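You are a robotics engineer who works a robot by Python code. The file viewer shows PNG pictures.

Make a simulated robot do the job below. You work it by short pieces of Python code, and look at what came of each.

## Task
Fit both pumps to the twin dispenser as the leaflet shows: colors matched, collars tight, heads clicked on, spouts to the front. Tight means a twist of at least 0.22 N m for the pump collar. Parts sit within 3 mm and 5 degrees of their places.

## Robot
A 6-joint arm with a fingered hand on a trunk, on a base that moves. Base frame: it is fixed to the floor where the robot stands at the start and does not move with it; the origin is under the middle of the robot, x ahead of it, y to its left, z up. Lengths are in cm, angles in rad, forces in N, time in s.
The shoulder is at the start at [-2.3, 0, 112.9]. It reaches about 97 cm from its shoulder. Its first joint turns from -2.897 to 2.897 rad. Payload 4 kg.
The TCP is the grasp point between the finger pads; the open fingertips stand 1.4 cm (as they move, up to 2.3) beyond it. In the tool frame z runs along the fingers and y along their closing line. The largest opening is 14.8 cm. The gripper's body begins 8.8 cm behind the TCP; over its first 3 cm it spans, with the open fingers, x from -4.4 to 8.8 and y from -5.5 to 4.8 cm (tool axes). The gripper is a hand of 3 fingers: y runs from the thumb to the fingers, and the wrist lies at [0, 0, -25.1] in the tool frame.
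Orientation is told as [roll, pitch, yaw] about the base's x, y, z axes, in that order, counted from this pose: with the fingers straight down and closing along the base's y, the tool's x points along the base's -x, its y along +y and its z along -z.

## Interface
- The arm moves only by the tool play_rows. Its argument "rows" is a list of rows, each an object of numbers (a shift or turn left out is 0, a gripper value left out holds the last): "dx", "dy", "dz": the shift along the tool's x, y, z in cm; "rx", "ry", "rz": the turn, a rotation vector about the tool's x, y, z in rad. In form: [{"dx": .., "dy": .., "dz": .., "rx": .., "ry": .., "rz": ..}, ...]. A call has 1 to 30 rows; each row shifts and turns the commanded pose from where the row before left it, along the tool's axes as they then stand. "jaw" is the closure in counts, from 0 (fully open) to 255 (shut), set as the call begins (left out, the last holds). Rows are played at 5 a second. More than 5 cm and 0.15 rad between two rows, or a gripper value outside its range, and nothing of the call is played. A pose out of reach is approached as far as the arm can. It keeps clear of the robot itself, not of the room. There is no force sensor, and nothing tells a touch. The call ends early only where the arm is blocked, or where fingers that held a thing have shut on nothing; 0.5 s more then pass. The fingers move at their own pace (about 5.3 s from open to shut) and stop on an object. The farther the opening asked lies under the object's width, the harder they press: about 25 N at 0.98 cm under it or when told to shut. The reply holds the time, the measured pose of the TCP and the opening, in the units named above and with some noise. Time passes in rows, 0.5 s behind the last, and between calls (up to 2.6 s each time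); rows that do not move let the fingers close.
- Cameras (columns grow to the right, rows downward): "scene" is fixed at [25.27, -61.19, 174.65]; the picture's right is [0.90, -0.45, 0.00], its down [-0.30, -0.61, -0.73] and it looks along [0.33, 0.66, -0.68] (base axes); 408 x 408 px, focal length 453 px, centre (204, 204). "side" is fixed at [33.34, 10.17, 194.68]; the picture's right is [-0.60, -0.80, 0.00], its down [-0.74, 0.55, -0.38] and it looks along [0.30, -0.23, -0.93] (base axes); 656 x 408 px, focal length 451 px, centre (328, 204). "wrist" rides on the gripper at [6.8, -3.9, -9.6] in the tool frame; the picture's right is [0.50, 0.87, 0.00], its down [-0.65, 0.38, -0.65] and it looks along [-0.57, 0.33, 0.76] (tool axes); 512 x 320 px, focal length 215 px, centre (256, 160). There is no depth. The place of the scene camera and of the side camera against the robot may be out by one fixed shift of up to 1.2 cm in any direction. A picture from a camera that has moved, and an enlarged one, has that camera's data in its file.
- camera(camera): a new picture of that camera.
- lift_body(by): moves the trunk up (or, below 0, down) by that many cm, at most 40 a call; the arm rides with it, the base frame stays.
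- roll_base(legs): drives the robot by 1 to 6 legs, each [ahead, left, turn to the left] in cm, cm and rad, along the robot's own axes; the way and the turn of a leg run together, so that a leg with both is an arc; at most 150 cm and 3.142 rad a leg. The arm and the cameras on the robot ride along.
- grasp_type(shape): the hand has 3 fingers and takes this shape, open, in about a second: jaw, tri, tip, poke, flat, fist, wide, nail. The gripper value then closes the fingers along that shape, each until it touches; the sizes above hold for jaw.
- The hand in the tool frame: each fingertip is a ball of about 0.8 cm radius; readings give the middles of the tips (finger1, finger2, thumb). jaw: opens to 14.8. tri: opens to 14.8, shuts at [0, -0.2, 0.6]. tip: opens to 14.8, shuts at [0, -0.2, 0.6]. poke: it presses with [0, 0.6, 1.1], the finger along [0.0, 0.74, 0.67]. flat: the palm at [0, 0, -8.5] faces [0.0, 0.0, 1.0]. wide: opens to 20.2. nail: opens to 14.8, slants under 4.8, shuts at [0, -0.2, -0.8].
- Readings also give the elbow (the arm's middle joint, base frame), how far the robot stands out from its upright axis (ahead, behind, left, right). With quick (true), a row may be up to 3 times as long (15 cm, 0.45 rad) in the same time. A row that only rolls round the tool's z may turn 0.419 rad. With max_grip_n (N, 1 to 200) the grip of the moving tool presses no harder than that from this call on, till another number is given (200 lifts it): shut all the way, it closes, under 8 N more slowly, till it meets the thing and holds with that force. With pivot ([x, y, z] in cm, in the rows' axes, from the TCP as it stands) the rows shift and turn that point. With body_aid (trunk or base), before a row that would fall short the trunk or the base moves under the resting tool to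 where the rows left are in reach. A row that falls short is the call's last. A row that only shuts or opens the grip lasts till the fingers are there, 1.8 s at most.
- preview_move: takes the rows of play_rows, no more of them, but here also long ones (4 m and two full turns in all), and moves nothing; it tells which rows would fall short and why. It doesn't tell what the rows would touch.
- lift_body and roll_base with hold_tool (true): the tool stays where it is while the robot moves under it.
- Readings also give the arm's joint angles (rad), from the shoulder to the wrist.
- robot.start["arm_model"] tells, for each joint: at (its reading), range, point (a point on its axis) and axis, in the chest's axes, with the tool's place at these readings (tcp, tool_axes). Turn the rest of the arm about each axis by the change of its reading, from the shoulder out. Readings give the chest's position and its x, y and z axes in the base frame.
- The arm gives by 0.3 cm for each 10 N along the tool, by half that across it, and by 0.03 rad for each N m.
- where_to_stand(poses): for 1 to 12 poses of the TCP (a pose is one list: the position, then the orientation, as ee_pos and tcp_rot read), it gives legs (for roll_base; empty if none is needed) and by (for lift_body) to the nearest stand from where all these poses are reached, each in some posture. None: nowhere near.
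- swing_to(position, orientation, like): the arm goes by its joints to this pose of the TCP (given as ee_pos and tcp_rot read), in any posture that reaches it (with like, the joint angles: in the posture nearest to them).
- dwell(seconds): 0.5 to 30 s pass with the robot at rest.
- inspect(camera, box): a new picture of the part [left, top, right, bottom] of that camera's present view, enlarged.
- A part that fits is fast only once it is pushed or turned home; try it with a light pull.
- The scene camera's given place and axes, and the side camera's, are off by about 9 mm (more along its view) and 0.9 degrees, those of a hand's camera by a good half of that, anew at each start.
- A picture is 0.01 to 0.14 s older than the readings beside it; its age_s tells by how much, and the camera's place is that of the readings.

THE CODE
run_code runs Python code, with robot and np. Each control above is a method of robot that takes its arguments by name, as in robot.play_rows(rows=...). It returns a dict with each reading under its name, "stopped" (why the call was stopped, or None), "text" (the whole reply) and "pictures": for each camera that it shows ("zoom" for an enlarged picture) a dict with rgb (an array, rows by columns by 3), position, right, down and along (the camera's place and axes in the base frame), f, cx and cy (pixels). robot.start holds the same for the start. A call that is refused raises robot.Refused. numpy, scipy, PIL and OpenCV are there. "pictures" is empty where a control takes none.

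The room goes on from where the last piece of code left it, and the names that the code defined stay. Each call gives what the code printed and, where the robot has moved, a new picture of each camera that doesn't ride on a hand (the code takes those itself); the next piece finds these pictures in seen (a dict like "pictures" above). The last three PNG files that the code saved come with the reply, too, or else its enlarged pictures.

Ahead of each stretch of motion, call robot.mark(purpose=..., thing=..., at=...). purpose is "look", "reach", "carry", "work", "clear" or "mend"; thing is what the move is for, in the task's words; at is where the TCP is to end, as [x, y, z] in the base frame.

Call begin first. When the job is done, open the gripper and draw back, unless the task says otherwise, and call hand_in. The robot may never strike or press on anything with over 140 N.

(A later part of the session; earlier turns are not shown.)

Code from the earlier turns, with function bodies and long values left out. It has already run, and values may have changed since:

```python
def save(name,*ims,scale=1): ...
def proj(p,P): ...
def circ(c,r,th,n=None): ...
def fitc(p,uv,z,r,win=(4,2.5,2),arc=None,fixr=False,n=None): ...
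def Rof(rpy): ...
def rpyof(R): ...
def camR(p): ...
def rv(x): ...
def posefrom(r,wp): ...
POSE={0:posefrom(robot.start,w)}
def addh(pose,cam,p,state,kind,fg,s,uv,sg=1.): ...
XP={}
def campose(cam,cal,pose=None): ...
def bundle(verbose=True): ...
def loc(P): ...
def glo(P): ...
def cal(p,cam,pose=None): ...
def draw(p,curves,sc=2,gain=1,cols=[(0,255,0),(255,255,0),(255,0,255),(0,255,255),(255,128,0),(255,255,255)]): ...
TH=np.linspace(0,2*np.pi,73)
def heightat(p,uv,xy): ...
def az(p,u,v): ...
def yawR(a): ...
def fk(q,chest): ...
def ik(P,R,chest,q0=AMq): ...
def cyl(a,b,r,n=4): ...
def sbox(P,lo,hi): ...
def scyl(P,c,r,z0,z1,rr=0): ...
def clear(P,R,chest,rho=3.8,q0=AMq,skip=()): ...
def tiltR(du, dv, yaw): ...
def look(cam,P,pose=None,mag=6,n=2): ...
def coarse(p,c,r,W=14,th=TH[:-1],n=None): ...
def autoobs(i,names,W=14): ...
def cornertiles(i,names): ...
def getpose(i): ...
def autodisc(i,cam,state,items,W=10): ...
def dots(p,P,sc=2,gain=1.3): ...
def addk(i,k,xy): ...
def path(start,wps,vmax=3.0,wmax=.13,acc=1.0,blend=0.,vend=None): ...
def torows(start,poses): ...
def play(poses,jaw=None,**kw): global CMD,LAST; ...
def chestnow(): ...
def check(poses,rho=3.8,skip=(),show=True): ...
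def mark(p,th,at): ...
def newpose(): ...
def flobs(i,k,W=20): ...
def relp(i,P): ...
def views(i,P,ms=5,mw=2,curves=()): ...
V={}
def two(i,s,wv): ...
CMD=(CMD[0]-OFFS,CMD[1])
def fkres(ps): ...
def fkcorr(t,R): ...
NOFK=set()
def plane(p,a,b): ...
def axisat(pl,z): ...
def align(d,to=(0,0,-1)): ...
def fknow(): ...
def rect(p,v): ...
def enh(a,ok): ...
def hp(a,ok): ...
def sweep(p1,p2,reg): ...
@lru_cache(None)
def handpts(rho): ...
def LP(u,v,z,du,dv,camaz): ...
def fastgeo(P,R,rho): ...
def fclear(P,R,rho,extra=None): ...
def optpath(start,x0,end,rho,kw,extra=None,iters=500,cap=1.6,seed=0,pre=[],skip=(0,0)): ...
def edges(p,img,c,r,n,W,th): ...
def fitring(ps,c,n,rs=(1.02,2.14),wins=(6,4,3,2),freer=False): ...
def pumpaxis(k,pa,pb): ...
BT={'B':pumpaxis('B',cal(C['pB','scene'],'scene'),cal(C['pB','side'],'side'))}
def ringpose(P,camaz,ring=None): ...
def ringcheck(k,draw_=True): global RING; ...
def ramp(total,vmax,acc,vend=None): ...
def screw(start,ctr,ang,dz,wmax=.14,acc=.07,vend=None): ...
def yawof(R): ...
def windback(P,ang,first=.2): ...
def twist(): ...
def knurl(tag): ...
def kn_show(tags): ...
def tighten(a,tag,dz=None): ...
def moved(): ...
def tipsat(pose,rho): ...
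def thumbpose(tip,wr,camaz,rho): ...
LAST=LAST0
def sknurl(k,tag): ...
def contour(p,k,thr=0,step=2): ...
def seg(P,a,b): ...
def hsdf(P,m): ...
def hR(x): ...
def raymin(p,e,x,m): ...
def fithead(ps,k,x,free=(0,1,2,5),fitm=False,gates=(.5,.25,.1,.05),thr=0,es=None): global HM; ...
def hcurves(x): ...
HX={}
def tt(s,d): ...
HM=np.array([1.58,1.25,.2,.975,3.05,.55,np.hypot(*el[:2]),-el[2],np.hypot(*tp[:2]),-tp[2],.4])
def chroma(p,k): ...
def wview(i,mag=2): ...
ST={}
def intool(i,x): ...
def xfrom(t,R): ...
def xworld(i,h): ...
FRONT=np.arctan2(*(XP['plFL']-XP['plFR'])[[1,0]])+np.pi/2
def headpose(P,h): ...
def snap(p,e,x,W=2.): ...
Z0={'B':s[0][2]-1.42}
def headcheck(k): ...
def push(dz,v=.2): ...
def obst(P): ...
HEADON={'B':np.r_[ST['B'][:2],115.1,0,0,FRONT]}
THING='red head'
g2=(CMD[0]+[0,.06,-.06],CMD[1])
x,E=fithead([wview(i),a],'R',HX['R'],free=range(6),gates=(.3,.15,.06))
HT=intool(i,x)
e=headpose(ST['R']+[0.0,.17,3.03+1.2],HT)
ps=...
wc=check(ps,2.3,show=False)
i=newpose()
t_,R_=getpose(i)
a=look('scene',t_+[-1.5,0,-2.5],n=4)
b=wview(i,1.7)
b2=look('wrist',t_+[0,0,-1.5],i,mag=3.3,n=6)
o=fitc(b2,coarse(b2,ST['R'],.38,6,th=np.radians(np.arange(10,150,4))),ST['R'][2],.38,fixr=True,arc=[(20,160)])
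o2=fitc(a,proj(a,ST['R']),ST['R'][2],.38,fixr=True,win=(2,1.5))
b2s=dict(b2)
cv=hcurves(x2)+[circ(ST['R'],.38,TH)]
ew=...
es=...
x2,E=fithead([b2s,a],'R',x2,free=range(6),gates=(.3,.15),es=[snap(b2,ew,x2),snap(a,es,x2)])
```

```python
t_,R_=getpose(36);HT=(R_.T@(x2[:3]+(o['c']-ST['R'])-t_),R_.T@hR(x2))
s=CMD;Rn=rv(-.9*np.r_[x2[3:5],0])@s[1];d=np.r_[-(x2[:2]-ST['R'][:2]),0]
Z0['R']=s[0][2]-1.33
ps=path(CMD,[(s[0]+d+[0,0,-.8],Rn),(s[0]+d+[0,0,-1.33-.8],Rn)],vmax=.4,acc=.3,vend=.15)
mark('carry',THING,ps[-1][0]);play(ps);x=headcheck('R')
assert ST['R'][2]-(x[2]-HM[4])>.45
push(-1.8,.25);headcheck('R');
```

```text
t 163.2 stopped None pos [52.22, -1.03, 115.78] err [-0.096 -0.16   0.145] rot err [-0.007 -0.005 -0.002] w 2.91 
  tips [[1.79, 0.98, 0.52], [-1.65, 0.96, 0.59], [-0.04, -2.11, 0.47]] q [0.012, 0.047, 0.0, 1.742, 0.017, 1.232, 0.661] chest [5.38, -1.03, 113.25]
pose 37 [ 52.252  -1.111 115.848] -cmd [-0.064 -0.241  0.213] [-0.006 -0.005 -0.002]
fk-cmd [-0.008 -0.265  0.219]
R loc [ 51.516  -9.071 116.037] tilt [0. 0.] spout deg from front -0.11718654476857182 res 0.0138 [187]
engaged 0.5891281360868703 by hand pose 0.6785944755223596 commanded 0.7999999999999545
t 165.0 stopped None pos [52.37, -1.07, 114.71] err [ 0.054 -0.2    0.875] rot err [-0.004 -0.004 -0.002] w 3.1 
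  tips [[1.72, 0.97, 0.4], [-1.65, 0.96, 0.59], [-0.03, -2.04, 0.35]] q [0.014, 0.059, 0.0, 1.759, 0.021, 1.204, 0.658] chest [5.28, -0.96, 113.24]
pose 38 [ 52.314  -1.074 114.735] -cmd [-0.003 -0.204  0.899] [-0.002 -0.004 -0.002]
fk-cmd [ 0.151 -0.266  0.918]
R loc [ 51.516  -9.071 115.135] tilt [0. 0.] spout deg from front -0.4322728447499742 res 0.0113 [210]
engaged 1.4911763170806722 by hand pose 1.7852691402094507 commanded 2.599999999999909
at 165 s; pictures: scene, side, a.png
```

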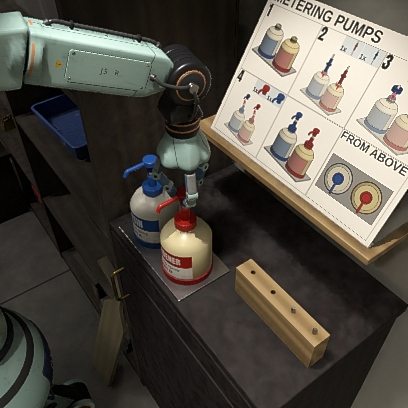

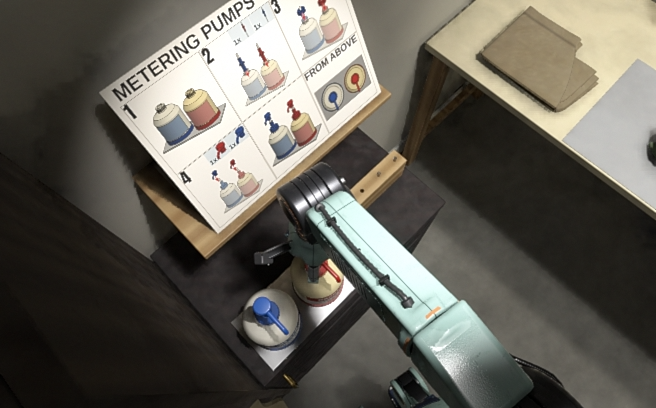

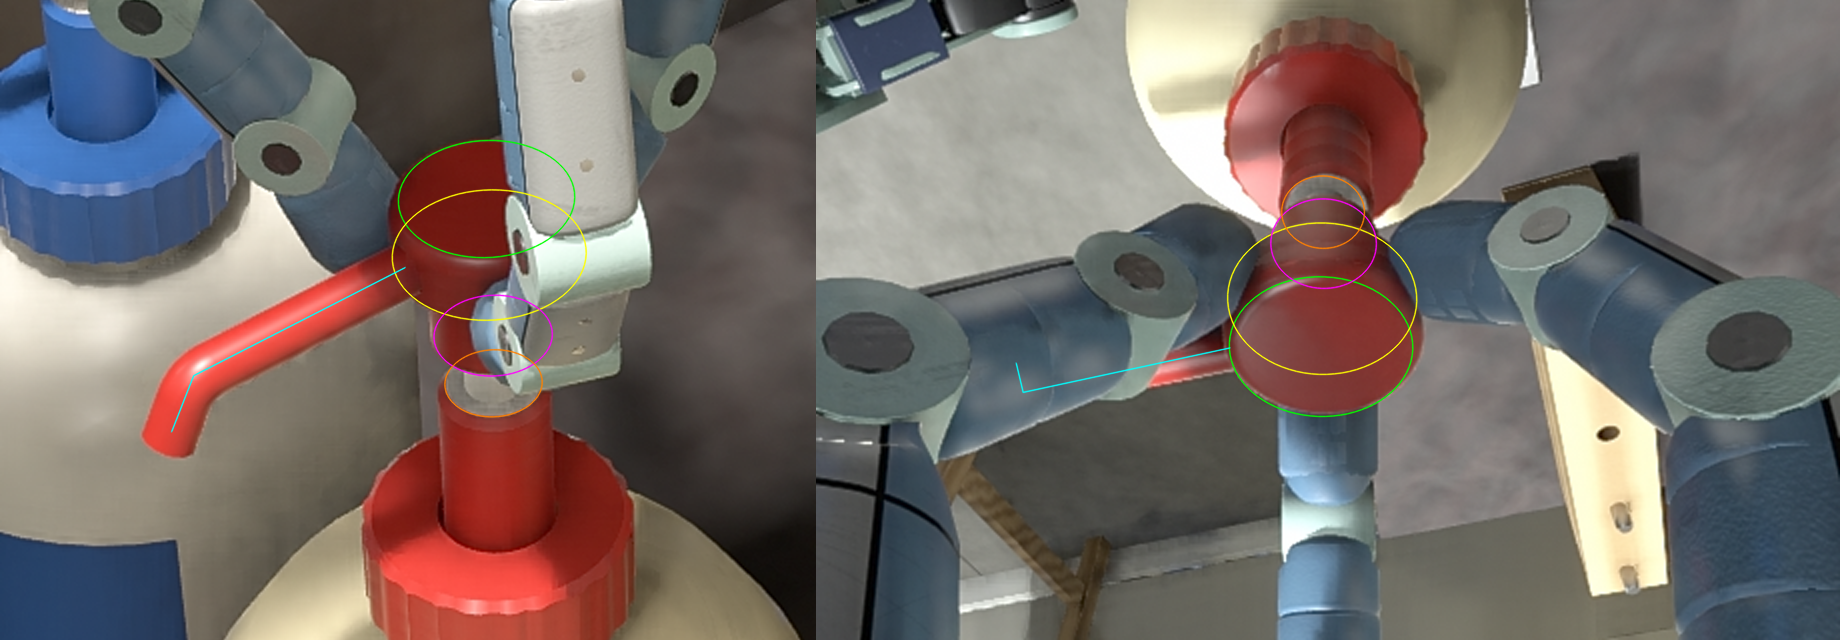

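```python
push(-.3);x=headcheck('R');e1_=ST['R'][2]-(x[2]-HM[4])
if abs(e1_-1.491)<.03 or e1_>1.55:
    push(1.45,.35);headcheck('R')
```

```text
t 165.6 stopped None pos [52.37, -1.07, 114.67] err [ 0.054 -0.2    1.135] rot err [-0.002 -0.008 -0.002] w 3.1 
  tips [[1.72, 0.97, 0.4], [-1.77, 0.97, 0.42], [-0.03, -2.04, 0.35]] q [0.014, 0.059, 0.0, 1.759, 0.021, 1.201, 0.658] chest [5.26, -0.96, 113.24]
pose 39 [ 52.315  -1.071 114.693] -cmd [-0.001 -0.201  1.157] [-0.001 -0.007 -0.002]
fk-cmd [ 0.226 -0.267  1.218]
R loc [ 51.516  -9.071 115.143] tilt [0. 0.] spout deg from front -0.4283323677565818 res 0.0104 [205]
engaged 1.4835921581616418 by hand pose 1.8066450450238989 commanded 2.899999999999878
t 167.1 stopped None pos [52.27, -1.1, 115.03] err [-0.046 -0.23   0.045] rot err [-0.002  0.    -0.004] w 2.95 
  tips [[1.76, 0.94, 0.46], [-1.72, 1.0, 0.52], [-0.02, -2.2, 0.54]] q [0.012, 0.054, 0.0, 1.758, 0.021, 1.213, 0.66] chest [5.48, -1.12, 113.27]
pose 40 [ 52.28   -1.076 114.991] -cmd [-0.036 -0.206  0.005] [-0.002 -0.    -0.003]
fk-cmd [-0.05  -0.174  0.023]
R loc [ 51.516  -9.071 115.17 ] tilt [0. 0.] spout deg from front -0.3603218357108062 res 0.0117 [212]
engaged 1.4564513607308385 by hand pose 1.5292171556187242 commanded 1.4499999999998323
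at 167 s; pictures: scene, side, a.png
```

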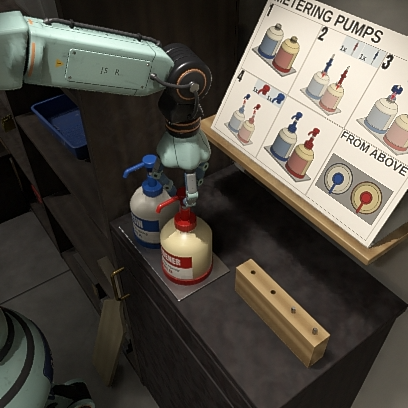

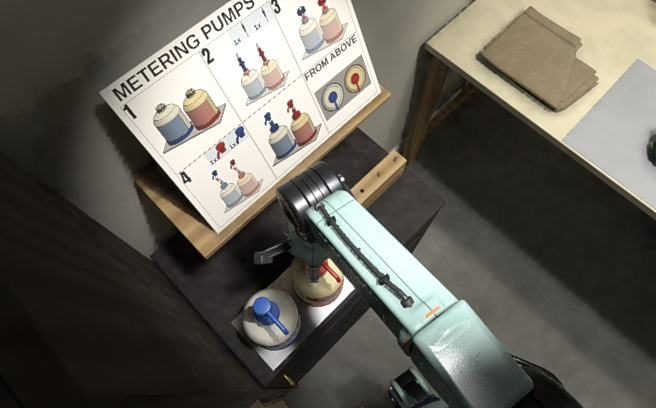

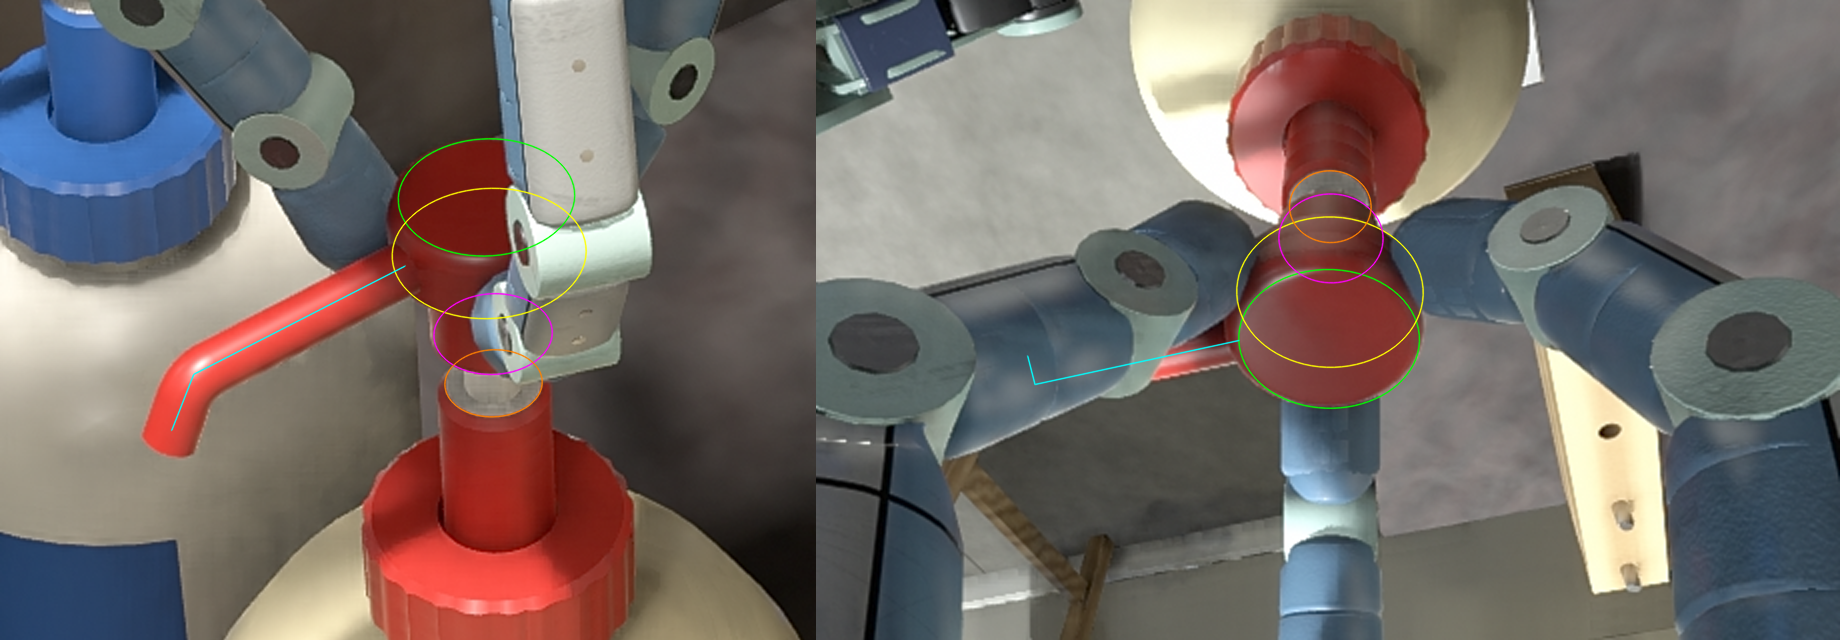

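```python
push(.2);x=headcheck('R');assert ST['R'][2]-(x[2]-HM[4])>1.42
HEADON['R']=x
ps=path(CMD,[(CMD[0]+[0,0,4],CMD[1]),LP(43,-20,127,0,0,73)],vmax=2.5,acc=.7,vend=.6,blend=2)
cl=[round(float(fclear(*p,min(8.2,3.2+.3*j))),1) for j,p in enumerate(ps)];print(cl)
# compare the bare stem lengths of both pumps before letting go
ims=[]
for k in 'BR':
    p=look('scene',ST[k]-[0,0,1.5],n=4);ims.append(draw(p,[circ(np.r_[ST[k][:2],112.1],.95,TH),circ(BT[k],.81,TH)],4,1.3)[500:1100,560:1080])
save('b.png',*ims)
```

```text
t 167.7 stopped None pos [52.27, -1.14, 114.98] err [-0.046 -0.27  -0.205] rot err [-0.002  0.003 -0.002] w 2.94 
  tips [[1.76, 0.94, 0.46], [-1.59, 1.03, 0.44], [-0.02, -2.2, 0.54]] q [0.016, 0.054, 0.0, 1.756, 0.021, 1.216, 0.658] chest [5.5, -1.09, 113.27]
pose 41 [ 52.284  -1.111 114.992] -cmd [-0.032 -0.241 -0.193] [-0.002  0.002 -0.002]
fk-cmd [-0.058 -0.346 -0.109]
R loc [ 51.516  -9.071 115.183] tilt [0. 0.] spout deg from front -0.1848124906957196 res 0.0128 [204]
engaged 1.4436776579883173 by hand pose 1.4946775981887157 commanded 1.2499999999997868
[1.1, 2.3, 3.8, 4.5, 5.6, 7.1, 8.8, 10.6, 12.0, 13.0, 13.4]
at 168 s; pictures: scene, side, a.png, b.png
```

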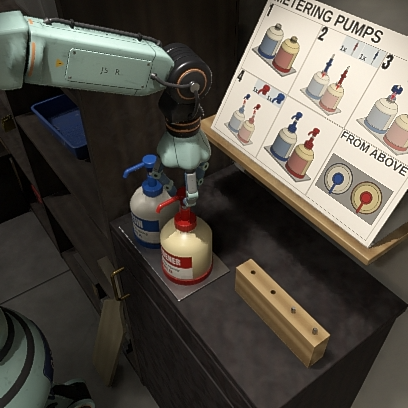

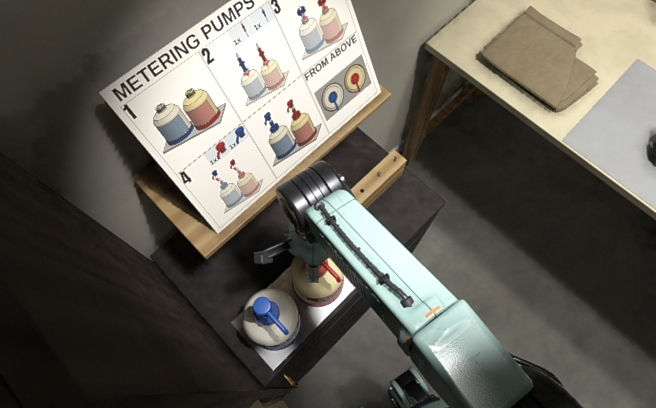

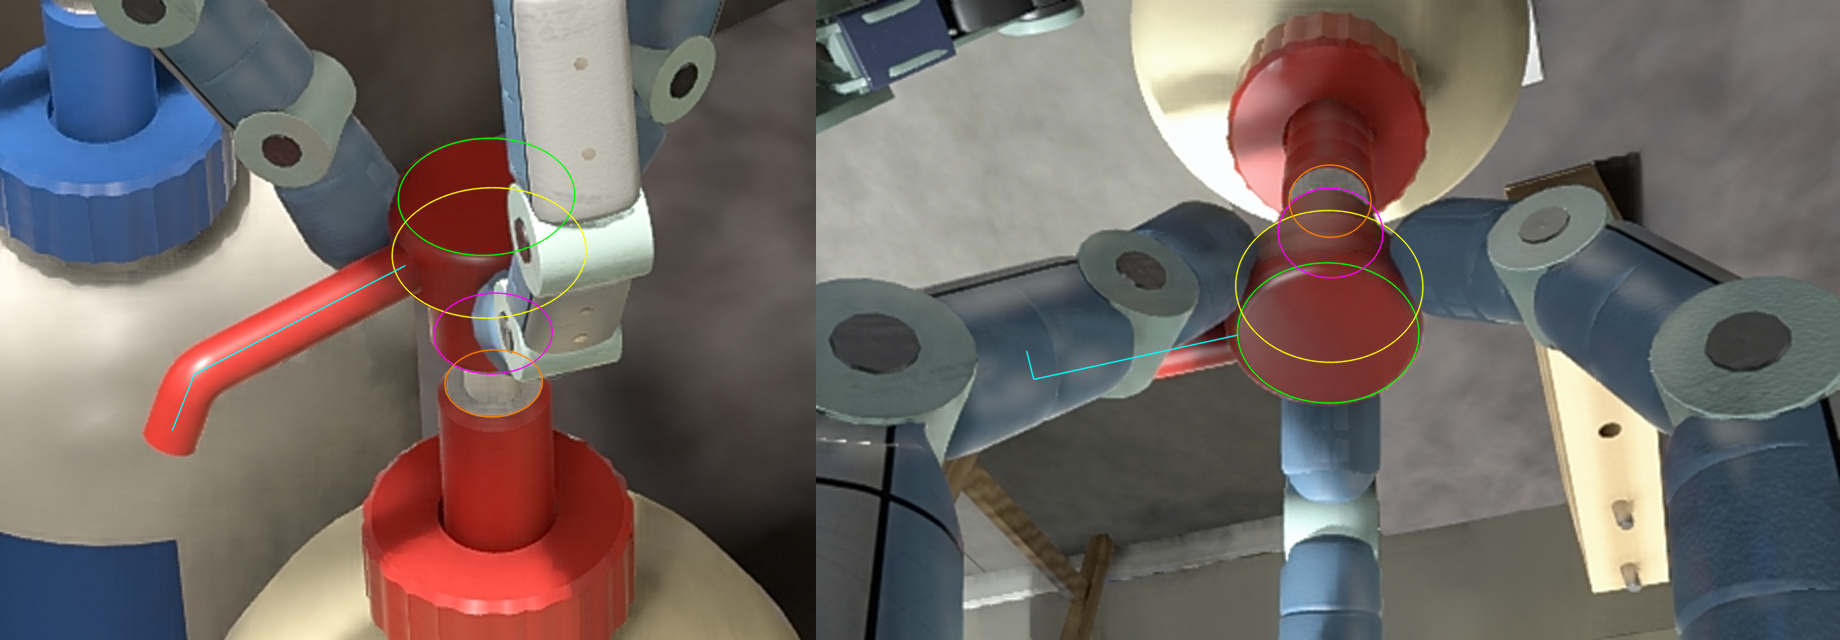

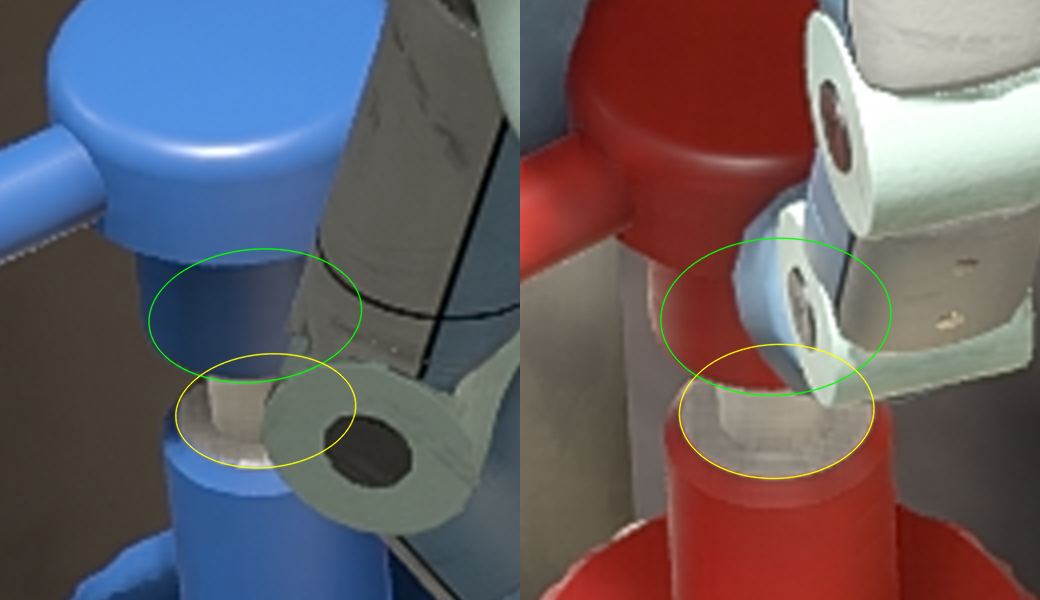

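```python
mark('clear',THING,ps[-1][0]);play([CMD],jaw=175);play(ps,jaw=60)
ims=[]
for k in 'BR':
    a=look('scene',ST[k]+[-2,0,-1.8],n=4);d=look('side',ST[k]+[-2,0,0],n=4)
    x,E=fithead([a,d],k,np.r_[ST[k][:2],115.12,0,0,FRONT],free=(0,1,2,5),gates=(.15,.08,.05));print(k,'head - neck',x[:3]-XP['neck'+k])
    nk=XP['neck'+k];o_=fitc(a,proj(a,nk+[0,0,.77]),nk[2]+.77,2.14,fixr=True,win=(2,1.5));print('collar top',heightat(a,o_['uv'],nk)-nk)
    ims.append(a['rgb'])
moved();print(LAST['text'])
save('a.png',look('scene',glo([51.4,-3,105]),mag=2.6)['rgb'],look('side',glo([51.4,-3,105]),mag=2.8)['rgb'],scale=1.5);save('b.png',*ims,scale=1.8)
```

```text
t 168.7 stopped None pos [52.24, -1.16, 115.39] err [-0.076 -0.29   0.205] rot err [-0.002  0.    -0.004] w 4.75 
  tips [[2.71, 1.56, 0.58], [-2.71, 1.65, 0.6], [-0.07, -3.11, 0.58]] q [0.016, 0.052, 0.0, 1.751, 0.021, 1.222, 0.656] chest [5.45, -1.11, 113.28]
t 171.2 stopped None pos [45.58, -13.35, 126.95] err [ 0.008 -0.228 -0.05 ] rot err [ 0.004 -0.002  0.001] w 11.05 
  tips [[5.62, 3.23, 0.67], [-5.59, 3.24, 0.59], [0.03, -6.32, 0.59]] q [0.374, -0.105, 0.0, 1.613, 0.051, 1.513, 0.291] chest [5.45, -1.11, 113.27]
B loc [ 51.478   3.851 115.184] tilt [0. 0.] spout deg from front -0.5441720408904871 res 0.0125 [164, 207]
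B head - neck [ 0.02  -0.076  7.885]
collar top [-0.001  0.     0.787]
R loc [ 51.479  -9.03  115.174] tilt [0. 0.] spout deg from front 0.09808439825465598 res 0.0142 [151, 201]
R head - neck [0.034 0.055 7.873]
collar top [-0.016  0.007  0.797]
plate corner shift px ((0.20317773370710057, 0.3585709023688537), 0.8421218058798048) 0.0 0.0
time: 171.2
ee_pos: [45.58, -13.35, 126.95]
tcp_rot: [-0.001, 0.004, -2.235]
gripper_width: 11.05
shape: jaw
fingertips: [[5.62, 3.23, 0.67], [-5.59, 3.24, 0.59], [0.03, -6.32, 0.59]]
joint angles: [0.374, -0.105, 0.0, 1.613, 0.051, 1.513, 0.291]
elbow: [12.88, -1.2, 150.2]
joints allow a turn about the tool's z of: [2.618, -3.316]
trunk travel left (down, up): [-27.8, 3.9]
robot x, y, heading: [10.66, -1.02, -0.003]
stands out: [42.8, 27.6, 35.6, 26.0]
chest position: [5.45, -1.11, 113.27]
chest axes: [[0.9917, 0.0, -0.1289], [0.0, 1.0, 0.0], [0.1289, 0.0, 0.9917]]
at 171 s; pictures: scene, side, a.png, b.png
```

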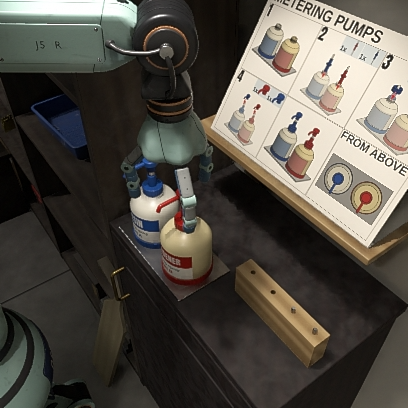

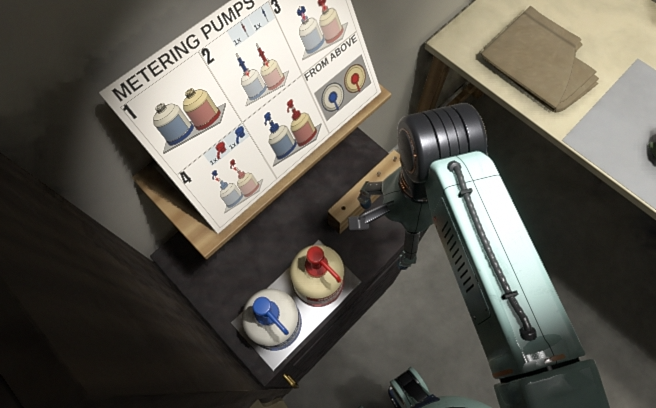

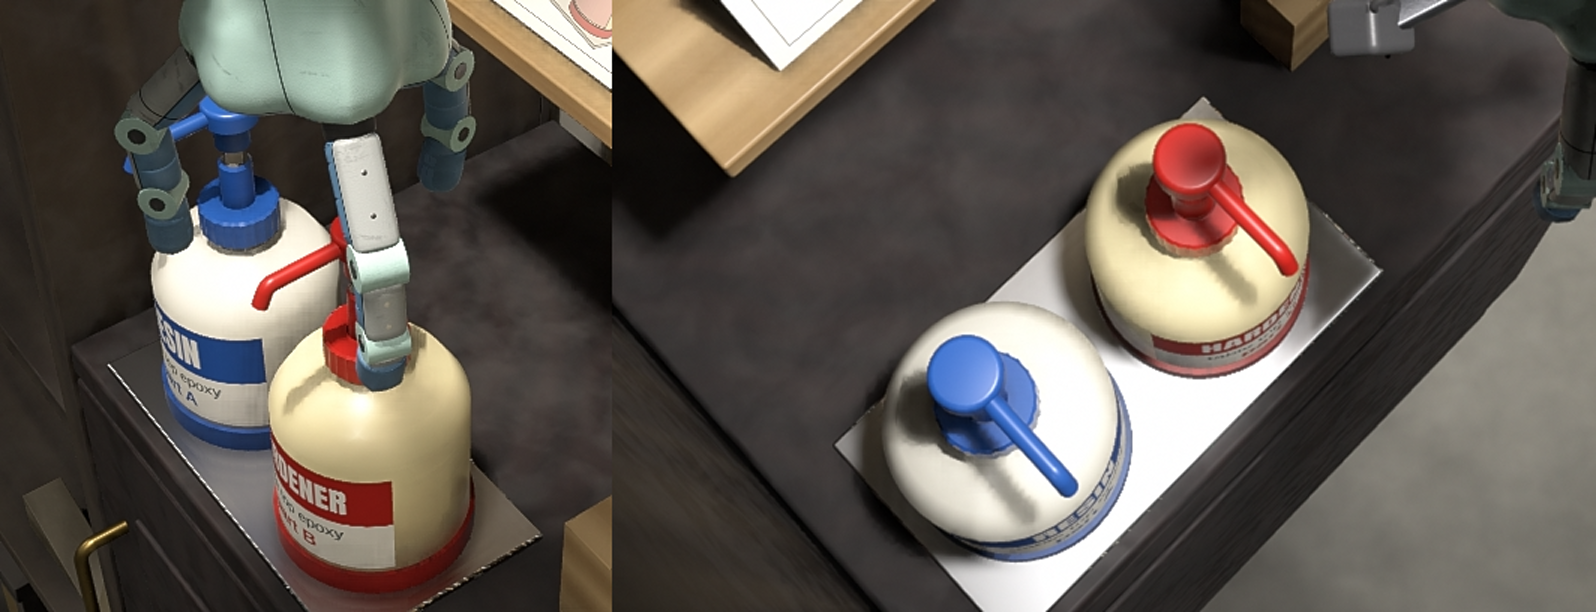

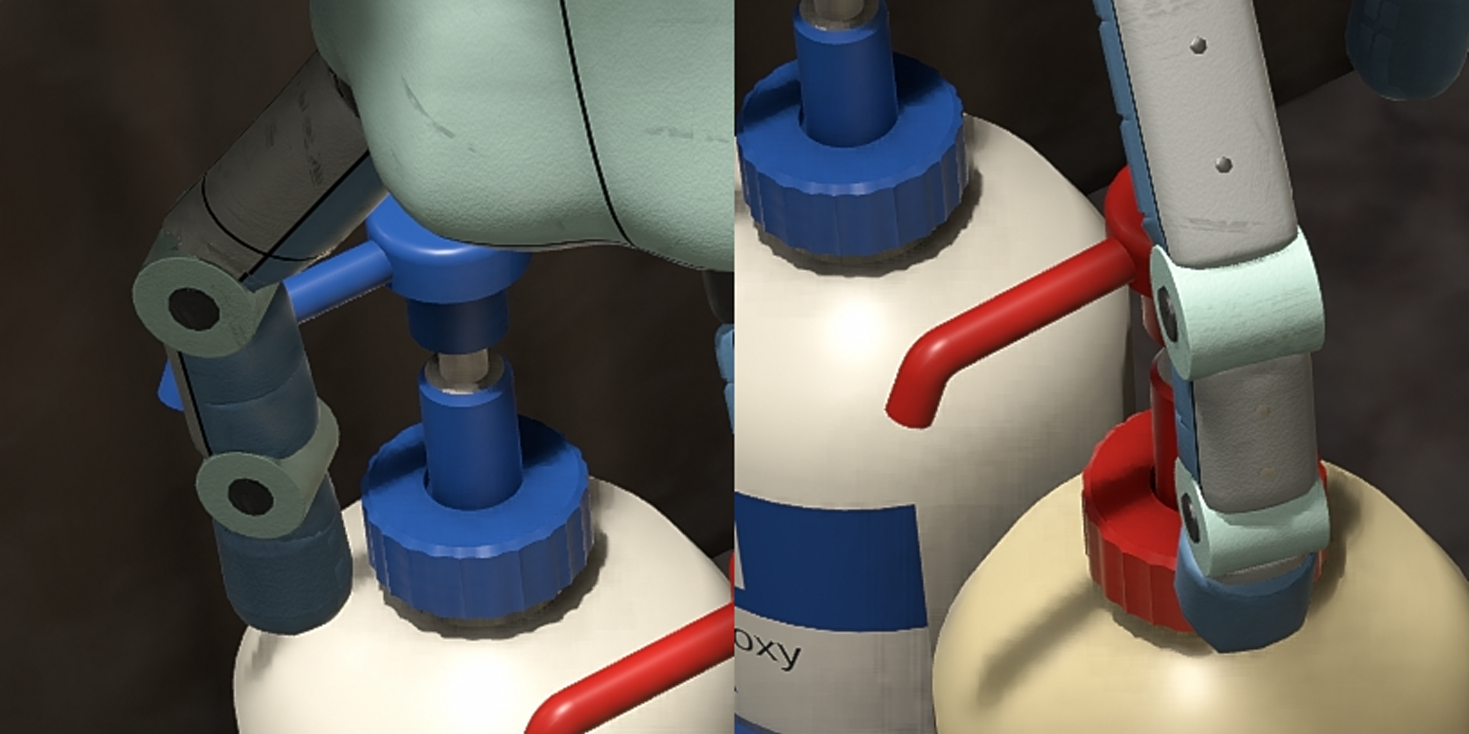

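Request:
hand_in()

```text
Handed in.
```

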